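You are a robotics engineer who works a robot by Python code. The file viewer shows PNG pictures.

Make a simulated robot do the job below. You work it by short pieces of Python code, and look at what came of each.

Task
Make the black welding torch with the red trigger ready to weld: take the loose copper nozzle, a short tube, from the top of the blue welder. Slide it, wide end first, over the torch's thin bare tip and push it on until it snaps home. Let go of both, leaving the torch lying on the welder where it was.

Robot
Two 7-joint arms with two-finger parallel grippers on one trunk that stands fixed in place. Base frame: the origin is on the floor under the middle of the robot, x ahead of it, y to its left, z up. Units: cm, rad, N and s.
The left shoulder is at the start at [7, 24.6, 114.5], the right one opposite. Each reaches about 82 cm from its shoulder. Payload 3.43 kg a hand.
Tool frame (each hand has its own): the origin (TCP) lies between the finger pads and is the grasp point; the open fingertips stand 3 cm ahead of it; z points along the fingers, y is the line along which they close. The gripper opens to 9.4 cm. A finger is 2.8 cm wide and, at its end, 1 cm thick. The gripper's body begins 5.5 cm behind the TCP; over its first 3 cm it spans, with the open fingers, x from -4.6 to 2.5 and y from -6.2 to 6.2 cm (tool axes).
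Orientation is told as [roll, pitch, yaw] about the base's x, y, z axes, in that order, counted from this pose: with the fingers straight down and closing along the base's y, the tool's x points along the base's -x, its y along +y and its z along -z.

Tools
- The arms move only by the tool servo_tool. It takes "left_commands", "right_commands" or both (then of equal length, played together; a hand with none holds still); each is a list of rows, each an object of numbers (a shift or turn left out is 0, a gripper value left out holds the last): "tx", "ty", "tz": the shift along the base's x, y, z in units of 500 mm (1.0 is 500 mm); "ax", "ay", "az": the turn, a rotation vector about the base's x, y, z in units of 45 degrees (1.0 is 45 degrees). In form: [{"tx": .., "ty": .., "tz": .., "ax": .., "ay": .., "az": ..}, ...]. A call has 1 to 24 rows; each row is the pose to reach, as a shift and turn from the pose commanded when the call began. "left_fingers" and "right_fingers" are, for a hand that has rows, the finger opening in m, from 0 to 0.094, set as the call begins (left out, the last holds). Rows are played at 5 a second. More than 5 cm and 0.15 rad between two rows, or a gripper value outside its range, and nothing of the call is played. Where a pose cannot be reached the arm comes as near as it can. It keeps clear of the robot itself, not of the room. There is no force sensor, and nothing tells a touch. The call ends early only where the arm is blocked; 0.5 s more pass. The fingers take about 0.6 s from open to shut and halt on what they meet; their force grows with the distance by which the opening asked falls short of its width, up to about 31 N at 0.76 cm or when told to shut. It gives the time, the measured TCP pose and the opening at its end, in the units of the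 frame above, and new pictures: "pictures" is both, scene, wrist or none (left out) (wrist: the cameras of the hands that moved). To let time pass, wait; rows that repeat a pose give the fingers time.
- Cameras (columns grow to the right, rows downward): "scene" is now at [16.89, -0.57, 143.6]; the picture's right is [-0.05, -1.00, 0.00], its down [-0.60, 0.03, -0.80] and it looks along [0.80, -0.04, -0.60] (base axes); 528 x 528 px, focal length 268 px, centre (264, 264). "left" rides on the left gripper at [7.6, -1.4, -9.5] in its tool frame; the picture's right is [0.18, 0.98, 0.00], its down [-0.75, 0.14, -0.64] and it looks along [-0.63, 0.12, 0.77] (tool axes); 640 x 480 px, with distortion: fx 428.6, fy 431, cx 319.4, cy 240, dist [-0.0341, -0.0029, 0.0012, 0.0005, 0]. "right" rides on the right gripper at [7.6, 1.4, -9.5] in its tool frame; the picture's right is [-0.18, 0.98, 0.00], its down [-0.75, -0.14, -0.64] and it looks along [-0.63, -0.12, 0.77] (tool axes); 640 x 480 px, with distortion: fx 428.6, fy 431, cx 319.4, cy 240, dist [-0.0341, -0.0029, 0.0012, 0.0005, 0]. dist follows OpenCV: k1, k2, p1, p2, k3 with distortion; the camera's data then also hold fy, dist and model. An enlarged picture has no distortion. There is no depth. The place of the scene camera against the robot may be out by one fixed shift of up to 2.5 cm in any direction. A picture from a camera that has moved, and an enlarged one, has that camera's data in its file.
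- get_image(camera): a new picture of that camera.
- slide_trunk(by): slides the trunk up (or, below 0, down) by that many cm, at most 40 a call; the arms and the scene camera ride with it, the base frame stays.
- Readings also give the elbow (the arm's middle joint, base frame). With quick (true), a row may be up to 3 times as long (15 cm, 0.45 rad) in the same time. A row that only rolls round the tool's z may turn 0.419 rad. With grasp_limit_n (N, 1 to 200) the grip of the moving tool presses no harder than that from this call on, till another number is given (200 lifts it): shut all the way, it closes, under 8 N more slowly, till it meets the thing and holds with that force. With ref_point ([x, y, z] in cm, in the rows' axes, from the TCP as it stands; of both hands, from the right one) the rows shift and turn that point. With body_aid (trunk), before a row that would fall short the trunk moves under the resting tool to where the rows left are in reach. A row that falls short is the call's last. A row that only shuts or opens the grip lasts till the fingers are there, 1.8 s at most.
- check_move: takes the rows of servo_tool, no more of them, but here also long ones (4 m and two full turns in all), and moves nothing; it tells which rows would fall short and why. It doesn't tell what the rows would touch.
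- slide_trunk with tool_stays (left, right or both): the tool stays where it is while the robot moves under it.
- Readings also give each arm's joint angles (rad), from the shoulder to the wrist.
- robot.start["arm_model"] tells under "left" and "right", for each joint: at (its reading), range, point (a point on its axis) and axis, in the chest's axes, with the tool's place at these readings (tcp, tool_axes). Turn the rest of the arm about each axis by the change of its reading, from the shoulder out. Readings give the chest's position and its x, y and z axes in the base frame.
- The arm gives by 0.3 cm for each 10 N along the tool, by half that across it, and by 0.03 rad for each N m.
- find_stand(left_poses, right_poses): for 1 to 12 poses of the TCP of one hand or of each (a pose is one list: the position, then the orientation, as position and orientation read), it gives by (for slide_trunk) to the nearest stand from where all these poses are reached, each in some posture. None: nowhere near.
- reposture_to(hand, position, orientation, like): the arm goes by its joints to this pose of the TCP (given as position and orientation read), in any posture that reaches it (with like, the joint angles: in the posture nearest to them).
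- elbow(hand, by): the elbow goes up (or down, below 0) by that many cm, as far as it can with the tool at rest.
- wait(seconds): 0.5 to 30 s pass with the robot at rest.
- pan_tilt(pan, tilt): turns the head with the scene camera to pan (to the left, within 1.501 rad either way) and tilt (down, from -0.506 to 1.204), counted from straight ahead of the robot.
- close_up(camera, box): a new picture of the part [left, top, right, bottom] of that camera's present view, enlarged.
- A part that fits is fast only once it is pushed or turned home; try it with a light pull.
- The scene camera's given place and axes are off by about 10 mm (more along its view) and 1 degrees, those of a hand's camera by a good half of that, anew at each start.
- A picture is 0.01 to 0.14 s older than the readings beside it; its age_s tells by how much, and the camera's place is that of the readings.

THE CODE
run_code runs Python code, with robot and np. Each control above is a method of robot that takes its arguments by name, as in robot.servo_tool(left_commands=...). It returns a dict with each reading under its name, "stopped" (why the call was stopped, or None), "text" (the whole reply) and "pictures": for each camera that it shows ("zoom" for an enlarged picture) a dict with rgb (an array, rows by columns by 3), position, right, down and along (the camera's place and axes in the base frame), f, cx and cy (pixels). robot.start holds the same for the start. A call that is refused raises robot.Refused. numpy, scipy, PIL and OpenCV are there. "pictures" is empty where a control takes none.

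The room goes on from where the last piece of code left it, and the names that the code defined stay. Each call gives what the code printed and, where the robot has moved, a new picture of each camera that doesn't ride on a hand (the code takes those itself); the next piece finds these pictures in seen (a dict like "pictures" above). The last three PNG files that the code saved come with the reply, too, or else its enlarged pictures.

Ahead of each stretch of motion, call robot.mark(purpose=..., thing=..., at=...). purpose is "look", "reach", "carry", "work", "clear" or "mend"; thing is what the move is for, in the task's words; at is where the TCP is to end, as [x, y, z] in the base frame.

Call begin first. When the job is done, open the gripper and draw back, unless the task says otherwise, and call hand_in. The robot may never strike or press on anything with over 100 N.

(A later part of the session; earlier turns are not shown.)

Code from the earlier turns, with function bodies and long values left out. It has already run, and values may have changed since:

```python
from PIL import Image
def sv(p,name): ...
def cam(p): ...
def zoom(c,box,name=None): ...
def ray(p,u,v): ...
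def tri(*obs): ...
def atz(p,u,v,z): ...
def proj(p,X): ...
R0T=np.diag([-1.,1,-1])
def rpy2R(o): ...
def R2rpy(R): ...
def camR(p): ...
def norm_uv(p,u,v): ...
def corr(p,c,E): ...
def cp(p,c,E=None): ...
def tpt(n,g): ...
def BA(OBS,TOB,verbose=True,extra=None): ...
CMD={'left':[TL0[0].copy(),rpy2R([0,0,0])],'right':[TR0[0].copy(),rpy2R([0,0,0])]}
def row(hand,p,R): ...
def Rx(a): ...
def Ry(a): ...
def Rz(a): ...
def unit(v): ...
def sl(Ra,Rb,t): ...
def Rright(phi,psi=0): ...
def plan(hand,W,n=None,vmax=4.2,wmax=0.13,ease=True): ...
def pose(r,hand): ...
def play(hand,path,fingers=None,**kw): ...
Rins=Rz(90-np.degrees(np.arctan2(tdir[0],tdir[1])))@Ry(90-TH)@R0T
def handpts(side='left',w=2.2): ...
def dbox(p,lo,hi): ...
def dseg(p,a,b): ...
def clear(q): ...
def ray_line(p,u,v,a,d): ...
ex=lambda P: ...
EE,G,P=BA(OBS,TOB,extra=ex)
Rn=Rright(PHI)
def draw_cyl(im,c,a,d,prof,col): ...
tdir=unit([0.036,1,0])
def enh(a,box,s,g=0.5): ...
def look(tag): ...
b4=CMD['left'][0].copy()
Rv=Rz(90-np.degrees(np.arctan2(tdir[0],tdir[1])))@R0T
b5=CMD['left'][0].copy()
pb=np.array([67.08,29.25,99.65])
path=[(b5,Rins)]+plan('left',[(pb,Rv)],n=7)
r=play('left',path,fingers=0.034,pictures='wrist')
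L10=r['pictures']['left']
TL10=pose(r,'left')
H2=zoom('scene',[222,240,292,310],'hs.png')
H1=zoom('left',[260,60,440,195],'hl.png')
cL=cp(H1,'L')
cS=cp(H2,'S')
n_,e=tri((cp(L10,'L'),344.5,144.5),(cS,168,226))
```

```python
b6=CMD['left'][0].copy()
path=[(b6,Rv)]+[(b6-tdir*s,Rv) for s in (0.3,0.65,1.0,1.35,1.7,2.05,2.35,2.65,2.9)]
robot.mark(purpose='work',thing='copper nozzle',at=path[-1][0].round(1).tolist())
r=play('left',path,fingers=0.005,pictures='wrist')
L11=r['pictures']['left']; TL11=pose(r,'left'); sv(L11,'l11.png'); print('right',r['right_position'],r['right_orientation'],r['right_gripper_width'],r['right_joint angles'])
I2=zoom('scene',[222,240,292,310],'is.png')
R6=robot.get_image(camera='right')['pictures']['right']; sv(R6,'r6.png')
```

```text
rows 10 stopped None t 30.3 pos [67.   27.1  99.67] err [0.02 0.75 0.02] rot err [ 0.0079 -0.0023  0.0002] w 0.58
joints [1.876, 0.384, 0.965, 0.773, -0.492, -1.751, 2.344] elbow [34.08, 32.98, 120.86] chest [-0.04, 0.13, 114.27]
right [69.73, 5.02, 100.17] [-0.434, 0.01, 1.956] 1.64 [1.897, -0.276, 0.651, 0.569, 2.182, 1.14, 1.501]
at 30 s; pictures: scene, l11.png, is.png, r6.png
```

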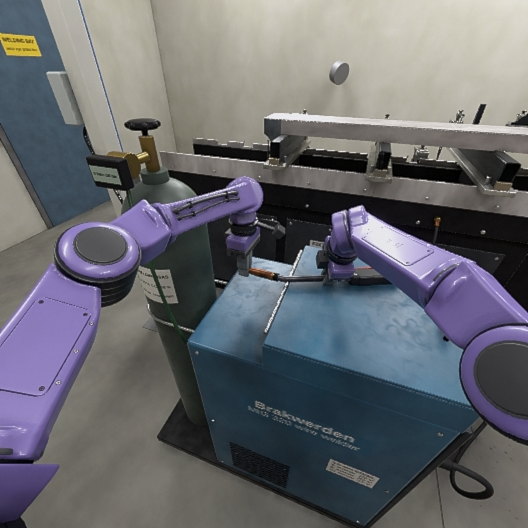

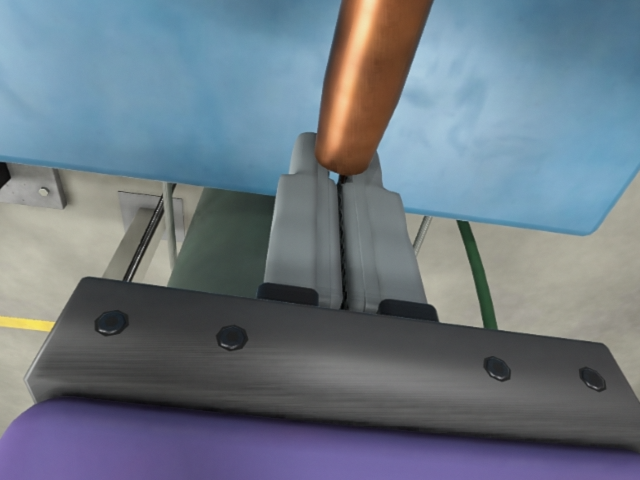

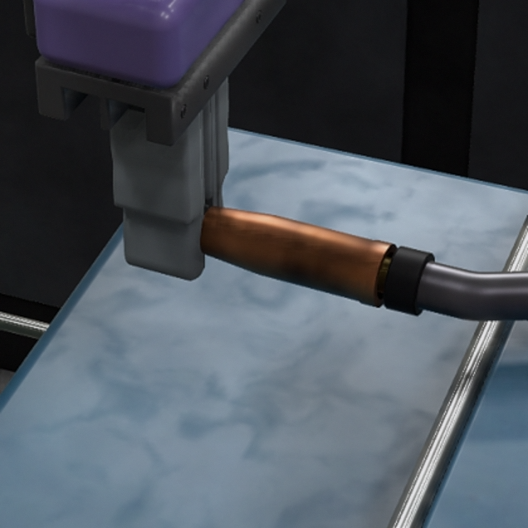

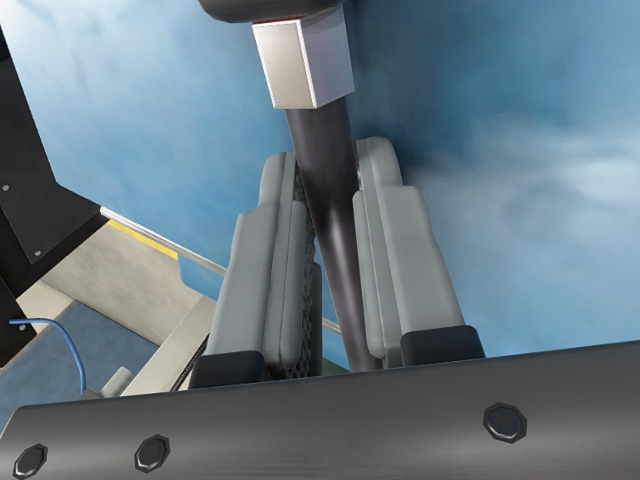

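```python
b7=CMD['left'][0].copy()
path=[(b7-tdir*s,Rv) for s in (0.2,0.45,0.7,0.9,1.1)]
robot.mark(purpose='work',thing='copper nozzle',at=path[-1][0].round(1).tolist())
r=play('left',path,pictures='wrist')
L12=r['pictures']['left']; TL12=pose(r,'left'); sv(L12,'l12.png'); print('right',r['right_position'],r['right_orientation'],r['right_gripper_width'],r['right_joint angles'])
J2=zoom('scene',[238,248,290,300],'js.png')
R7=robot.get_image(camera='right')['pictures']['right']; sv(R7,'r7.png')
```

```text
rows 5 stopped None t 31.6 pos [66.87 26.51 99.65] err [-0.07  1.26  0.  ] rot err [ 0.0159 -0.0036  0.0002] w 0.6
joints [1.881, 0.374, 0.956, 0.78, -0.49, -1.747, 2.358] elbow [33.95, 32.96, 121.13] chest [-0.03, 0.15, 114.27]
right [69.85, 4.78, 100.2] [-0.433, 0.02, 1.956] 1.65 [1.899, -0.274, 0.646, 0.571, 2.178, 1.143, 1.497]
at 32 s; pictures: scene, l12.png, js.png, r7.png
```

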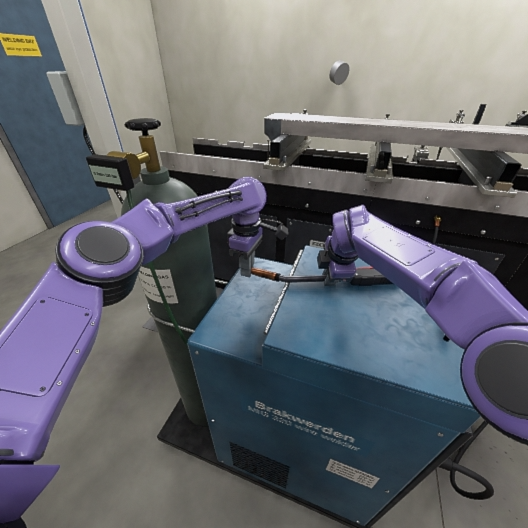

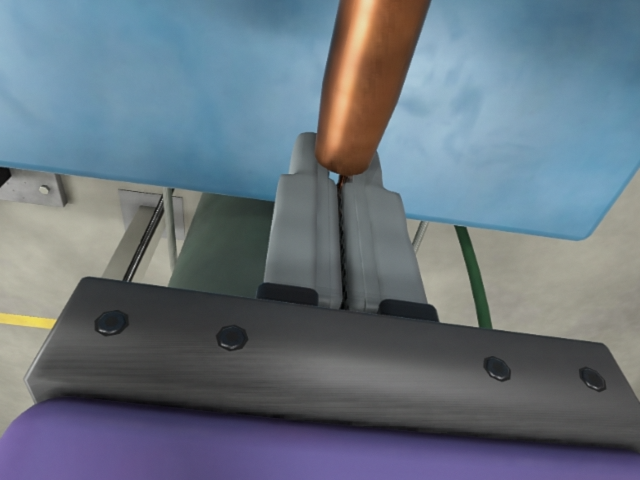

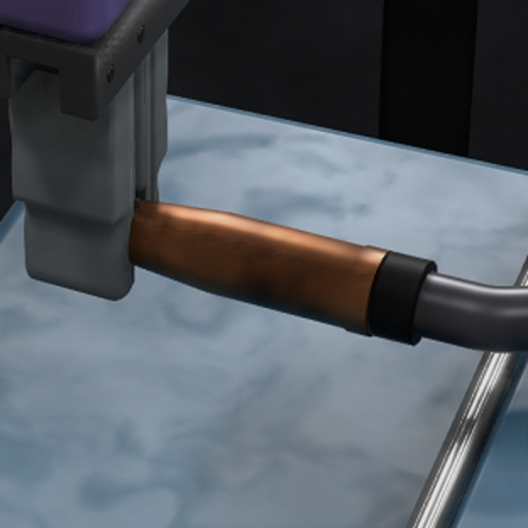

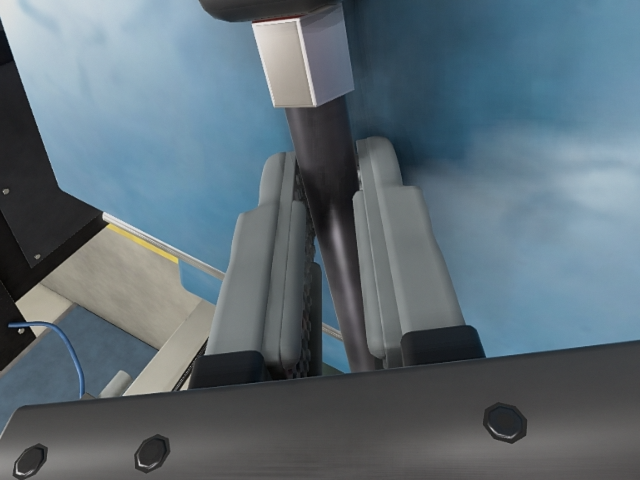

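```python
K1=zoom('scene',[264,266,286,288],'k1.png')
K2=zoom('left',[300,140,390,210],'k2.png')
c=cp(J2,'S'); im=J2['rgb'].copy()
# collar back centre from this picture, on the torch's axis height
o,d=ray(c,425,303); cbk=o+d*(98.14-o[2])/d[2]; print(cbk.round(2))
draw_cyl(im,c,cbk,tdir,[(0,1.08),(1.03,1.08)],(255,0,255)); draw_cyl(im,c,cbk,tdir,[(1.03+.7,1.15),(1.03+4.5,1.08),(1.03+6.8,.87)],(0,255,0))
Image.fromarray(im).resize((1056,1056),Image.BICUBIC).save('k3.png')
```

```text
[66.51 17.14 98.14]
at 32 s; pictures: k1.png, k2.png, k3.png
```

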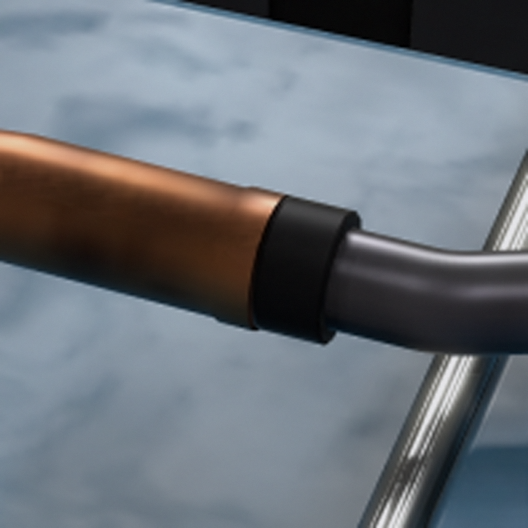

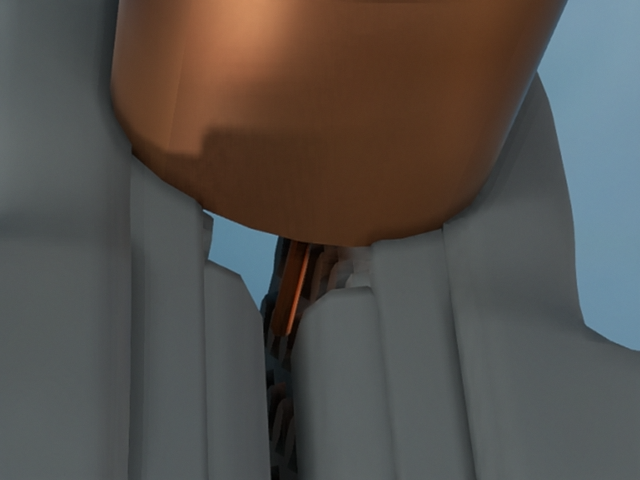

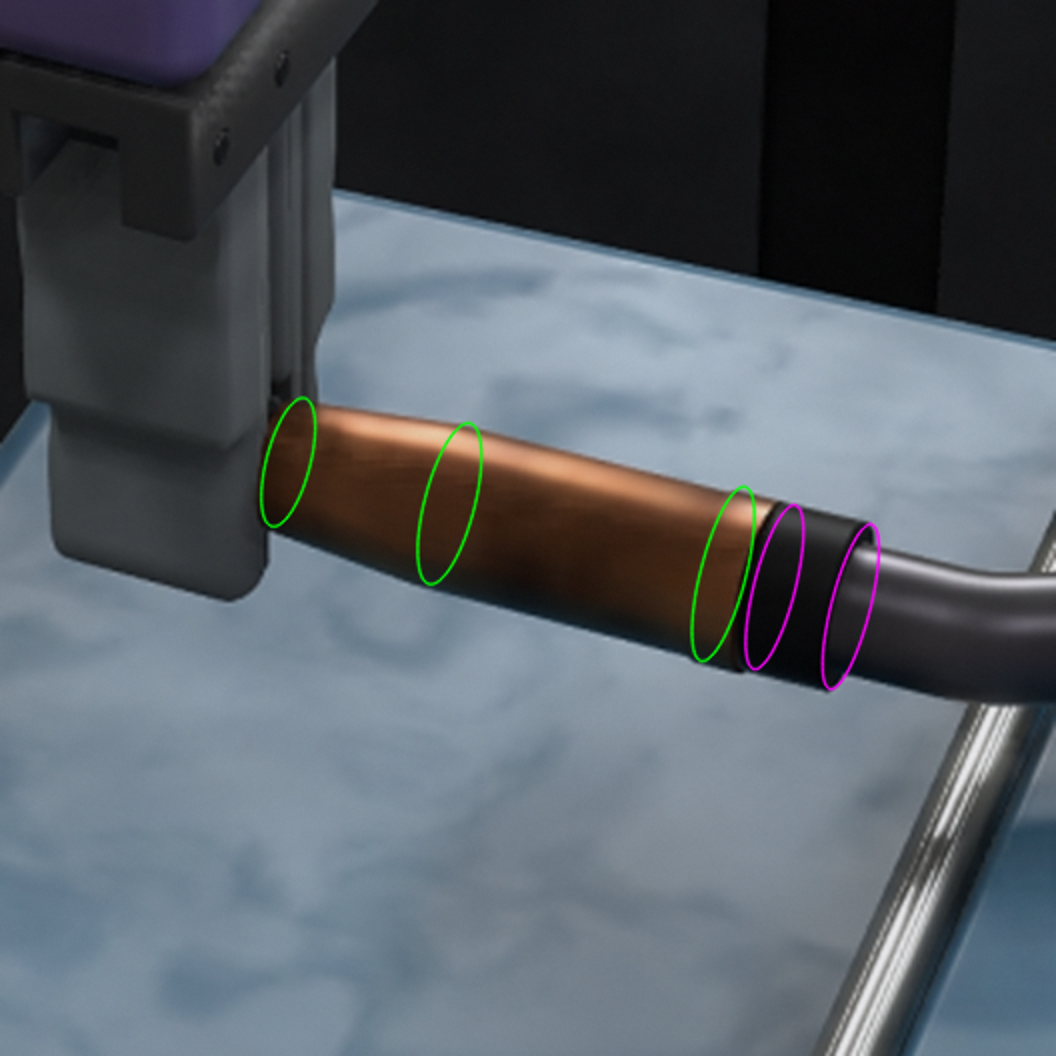

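```python
b8=CMD['left'][0].copy()
path=[(b8-tdir*s,Rv) for s in (0.15,0.3)]
robot.mark(purpose='work',thing='copper nozzle',at=path[-1][0].round(1).tolist())
r=play('left',path,pictures='wrist')
TL13=pose(r,'left'); print('right',r['right_position'],r['right_orientation'],r['right_gripper_width'],r['right_joint angles'])
M1=zoom('scene',[264,266,286,288],'m1.png')
M2=zoom('left',[300,140,390,210],'m2.png')
Image.fromarray(np.hstack([K2['rgb'][180:400,200:420],M2['rgb'][180:400,200:420]])).resize((1320,660),Image.BICUBIC).save('m3.png')
```

```text
rows 2 stopped None t 32.3 pos [66.86 26.16 99.67] err [-0.07  1.21  0.02] rot err [ 0.0198 -0.0047  0.0021] w 0.6
joints [1.883, 0.37, 0.953, 0.784, -0.492, -1.745, 2.363] elbow [33.95, 32.96, 121.13] chest [-0.04, 0.15, 114.27]
right [69.92, 4.59, 100.15] [-0.431, 0.022, 1.956] 1.64 [1.897, -0.272, 0.644, 0.569, 2.176, 1.145, 1.494]
at 32 s; pictures: scene, m1.png, m2.png, m3.png
```

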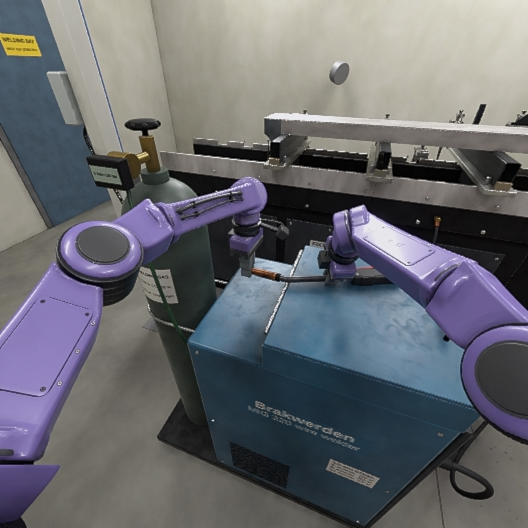

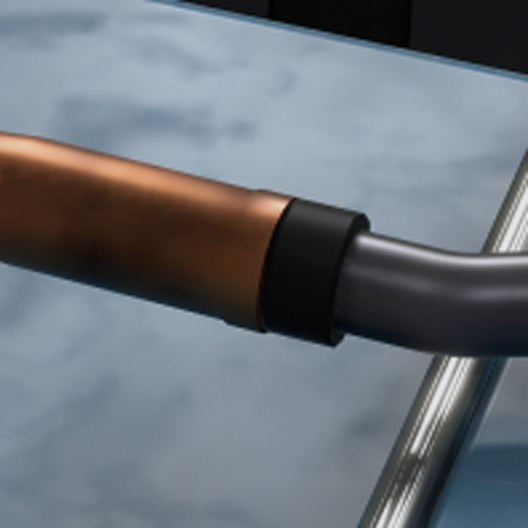

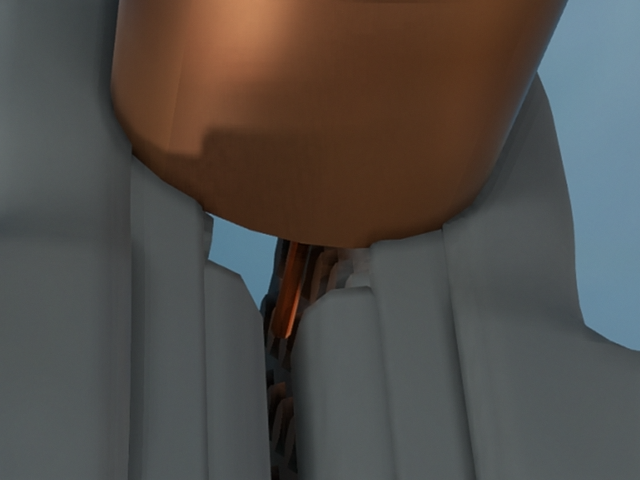

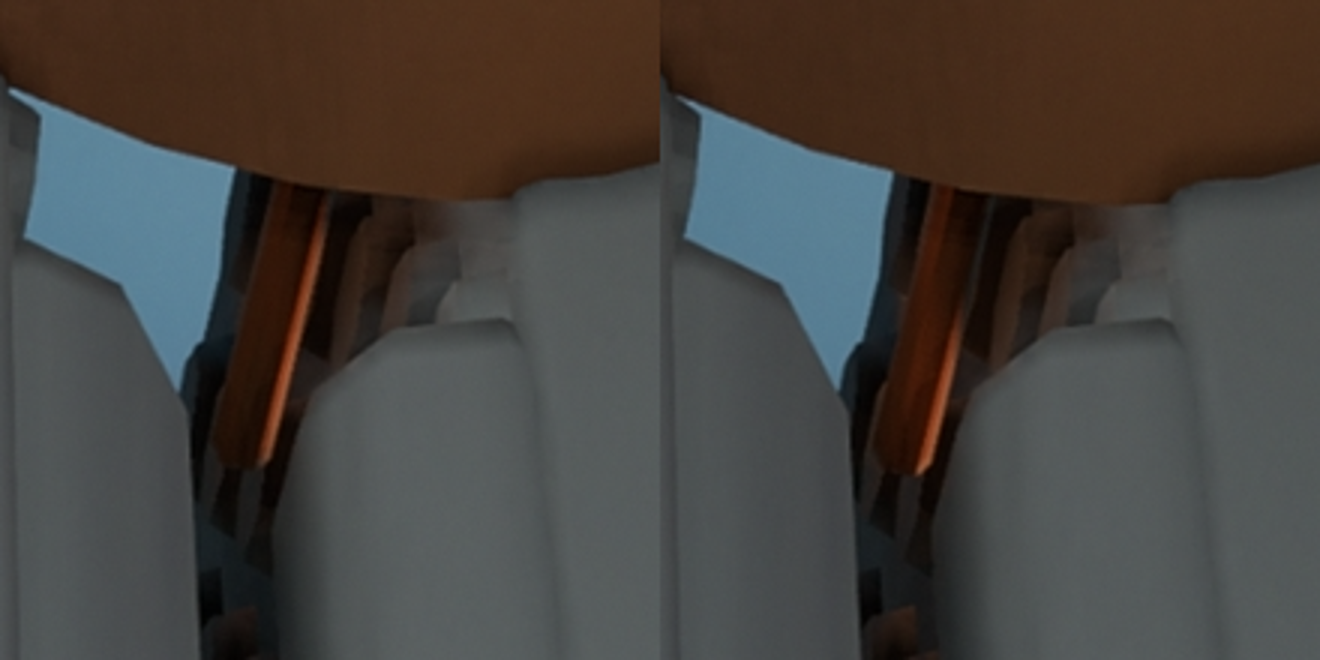

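```python
b9=CMD['left'][0].copy()
Rout=Rz(90-2)@Ry(8)@R0T
path=[(b9+tdir*s,Rv) for s in (0.4,1.1,1.9,2.7)]
path+=[(b9+tdir*3.4+[0,0,0.6],Rv),(b9+tdir*3.7+[-0.1,0,2.2],sl(Rv,Rout,.15)),(b9+tdir*3.5+[-0.6,0,4.4],sl(Rv,Rout,.4)),(b9+tdir*2.6+[-1.6,0,6.6],sl(Rv,Rout,.7)),(b9+tdir*1.4+[-2.8,0,8.2],sl(Rv,Rout,.9)),(b9+tdir*0.8+[-3.4,0,8.8],Rout)]
robot.mark(purpose='clear',thing='copper nozzle',at=path[-1][0].round(1).tolist())
r=play('left',path,pictures='wrist')
L14=r['pictures']['left']; sv(L14,'l14.png'); print('right',r['right_position'],r['right_orientation'],r['right_gripper_width'])
N1=zoom('scene',[238,248,290,300],'n1.png')
```

```text
rows 10 stopped None t 34.8 pos [ 63.57  25.8  108.33] err [ 0.02  0.05 -0.12] rot err [ 0.0015 -0.003  -0.0015] w 0.55
joints [2.04, 0.529, 1.052, 0.967, -0.36, -1.881, 2.473] elbow [31.12, 37.25, 125.44] chest [0.04, 0.03, 114.52]
right [70.01, 5.27, 100.19] [-0.44, 0.015, 1.952] 1.64
at 35 s; pictures: scene, l14.png, n1.png
```

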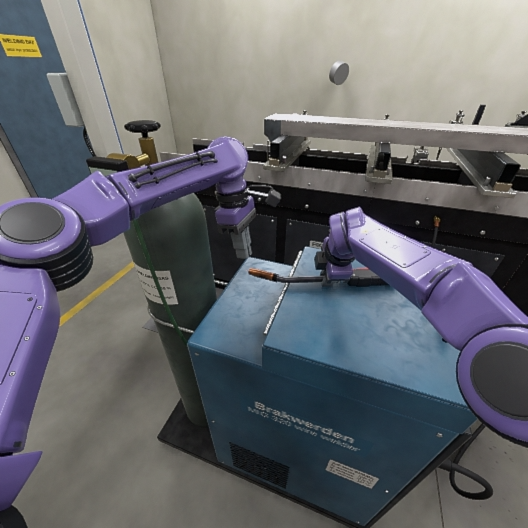

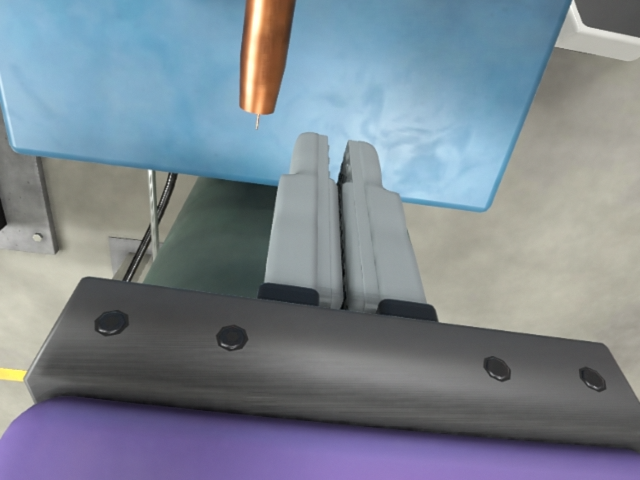

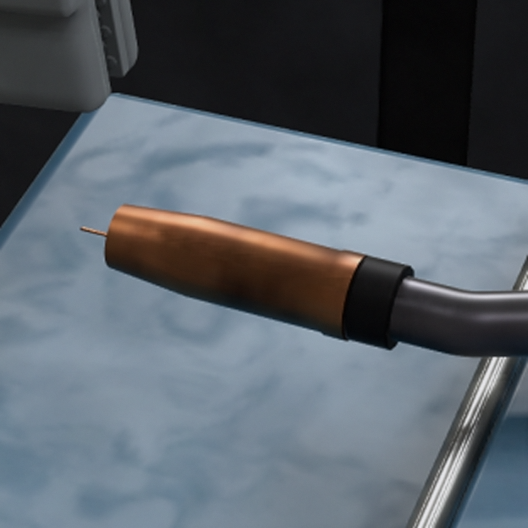

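```python
c0=CMD['right'][0].copy(); zr=Rn[:,2]
path=[(c0,Rn)]+[(c0-zr*s,Rn) for s in (0.5,1.8,3.5)]
robot.mark(purpose='clear',thing='welding torch',at=(c0-zr*3.5).round(1).tolist())
r=play('right',path,fingers=0.025)
pr=np.array([61.5,-3.0,114.0]); pl=np.array([58.0,22.0,114.0])
PR=plan('right',[(c0-zr*7,Rn),(pr,Rn)],n=7); PL=plan('left',[(pl,Rout)],n=len(PR))
a=dict(left_commands=[row('left',*w) for w in PL],right_commands=[row('right',*w) for w in PR])
t=robot.check_move(**a)['text']; print(t); assert 'short' not in t
robot.mark(purpose='clear',thing='welding torch',at=pr.tolist())
r=robot.servo_tool(**a,left_fingers=0.094,right_fingers=0.094,pictures='wrist'); CMD['left']=list(PL[-1]); CMD['right']=list(PR[-1]); print(r['text'])
L15=r['pictures']['left']; sv(L15,'l15.png')
u,v=proj(cp(L15,'L'),[66.7,21,98.14]); print(u,v)
O1=zoom('left',[max(0,int(u-80)),max(0,int(v-70)),int(u+80),int(v+90)],'o1.png')
O2=zoom('scene',[230,200,450,340],'o2.png')
```

```text
rows 4 stopped None t 36.5 pos [ 68.6    4.9  103.41] err [ 0.09  0.05 -0.08] rot err [0.0001 0.0025 0.0022] w 2.46
joints [2.032, -0.239, 0.628, 0.733, 2.26, 1.103, 1.548] elbow [32.57, -16.12, 124.77] chest [0.1, -0.01, 114.78]
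every row is in reach
t: 38.4
left_position: [57.93, 21.97, 113.91]
left_orientation: [-0.003, 0.138, 1.536]
left_gripper_width: 9.35
left_joint angles: [2.238, 0.602, 1.037, 1.251, -0.29, -1.913, 2.676]
left_elbow: [27.88, 38.9, 129.03]
right_position: [61.34, -3.05, 113.84]
right_orientation: [-0.438, -0.004, 1.952]
right_gripper_width: 9.39
right_joint angles: [2.482, 0.079, 0.682, 1.319, 2.248, 1.08, 1.611]
right_elbow: [26.79, -25.03, 135.99]
left joints allow a turn about the tool's z of: [6.283, -1.047]
right joints allow a turn about the tool's z of: [1.571, -4.712]
trunk travel left (down, up): [-72.5, 11.5]
chest position: [-0.02, -0.07, 114.65]
chest axes: [[1.0, 0.0, 0.0001], [0.0, 1.0, 0.0001], [-0.0001, -0.0001, 1.0]]
head pan, tilt: [0.353, 0.648]
172.59802960610938 57.353809451835815
at 38 s; pictures: scene, l15.png, o1.png, o2.png
```

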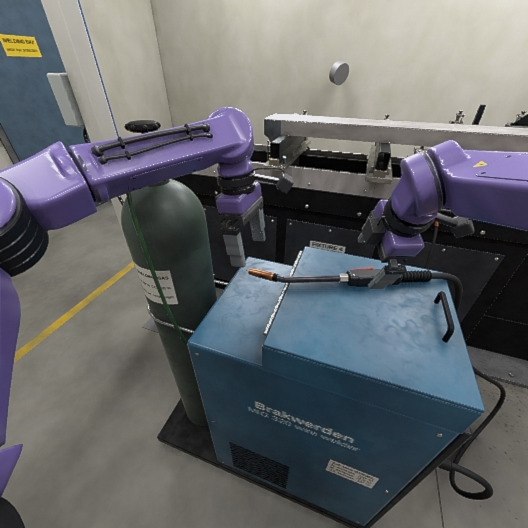

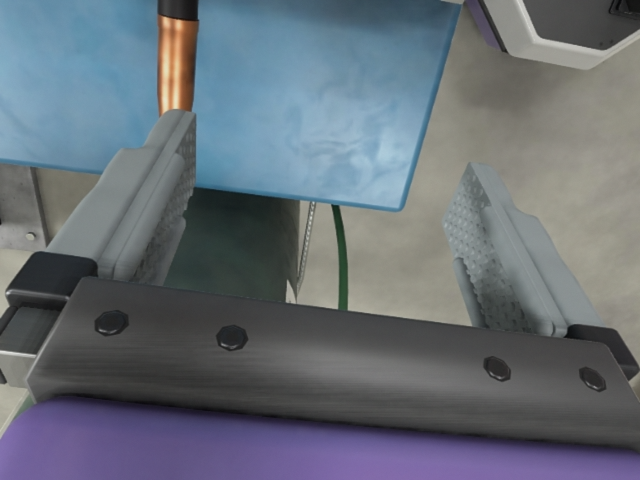

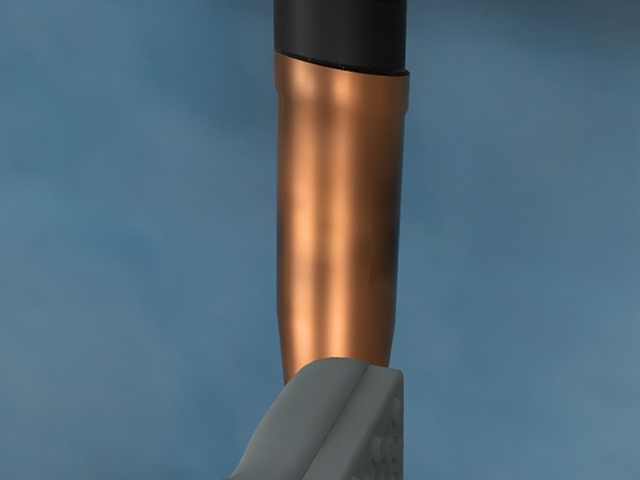

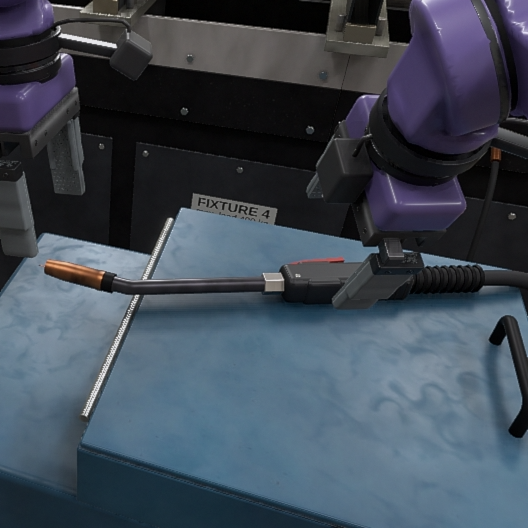

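```python
Q1=zoom('left',[150,0,210,45],'q1.png')
Q2=zoom('scene',[325,225,425,325],'q2.png')
Q3=zoom('scene',[240,240,310,310],'q3.png')
for nm,p in (('fs',Q2),('nut',Q2),('wire',Q3),('collar',Q3)): print(nm,'start place projects to',proj(cp(p,'S'),P[nm]).round(0))
```

```text
fs start place projects to [152. 265.]
nut start place projects to [ 72. 282.]
wire start place projects to [ 43. 226.]
collar start place projects to [262. 282.]
at 38 s; pictures: q1.png, q2.png, q3.png
```

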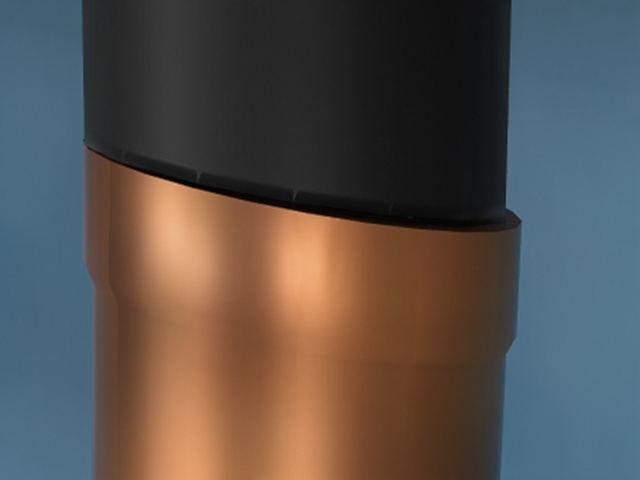

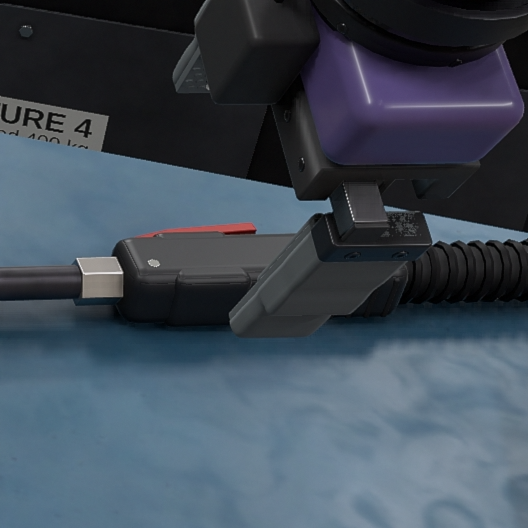

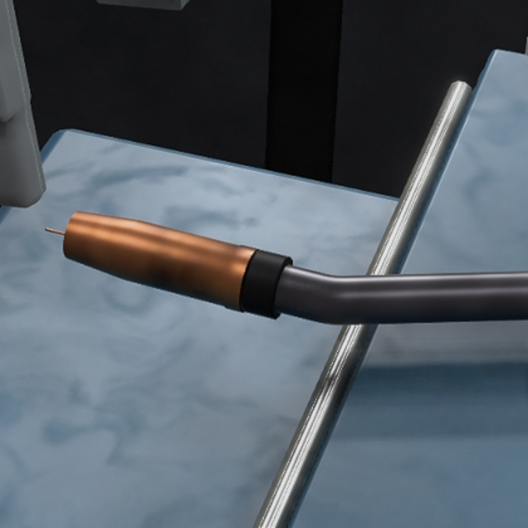

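Request:
hand_in()

```text
Handed in.
```

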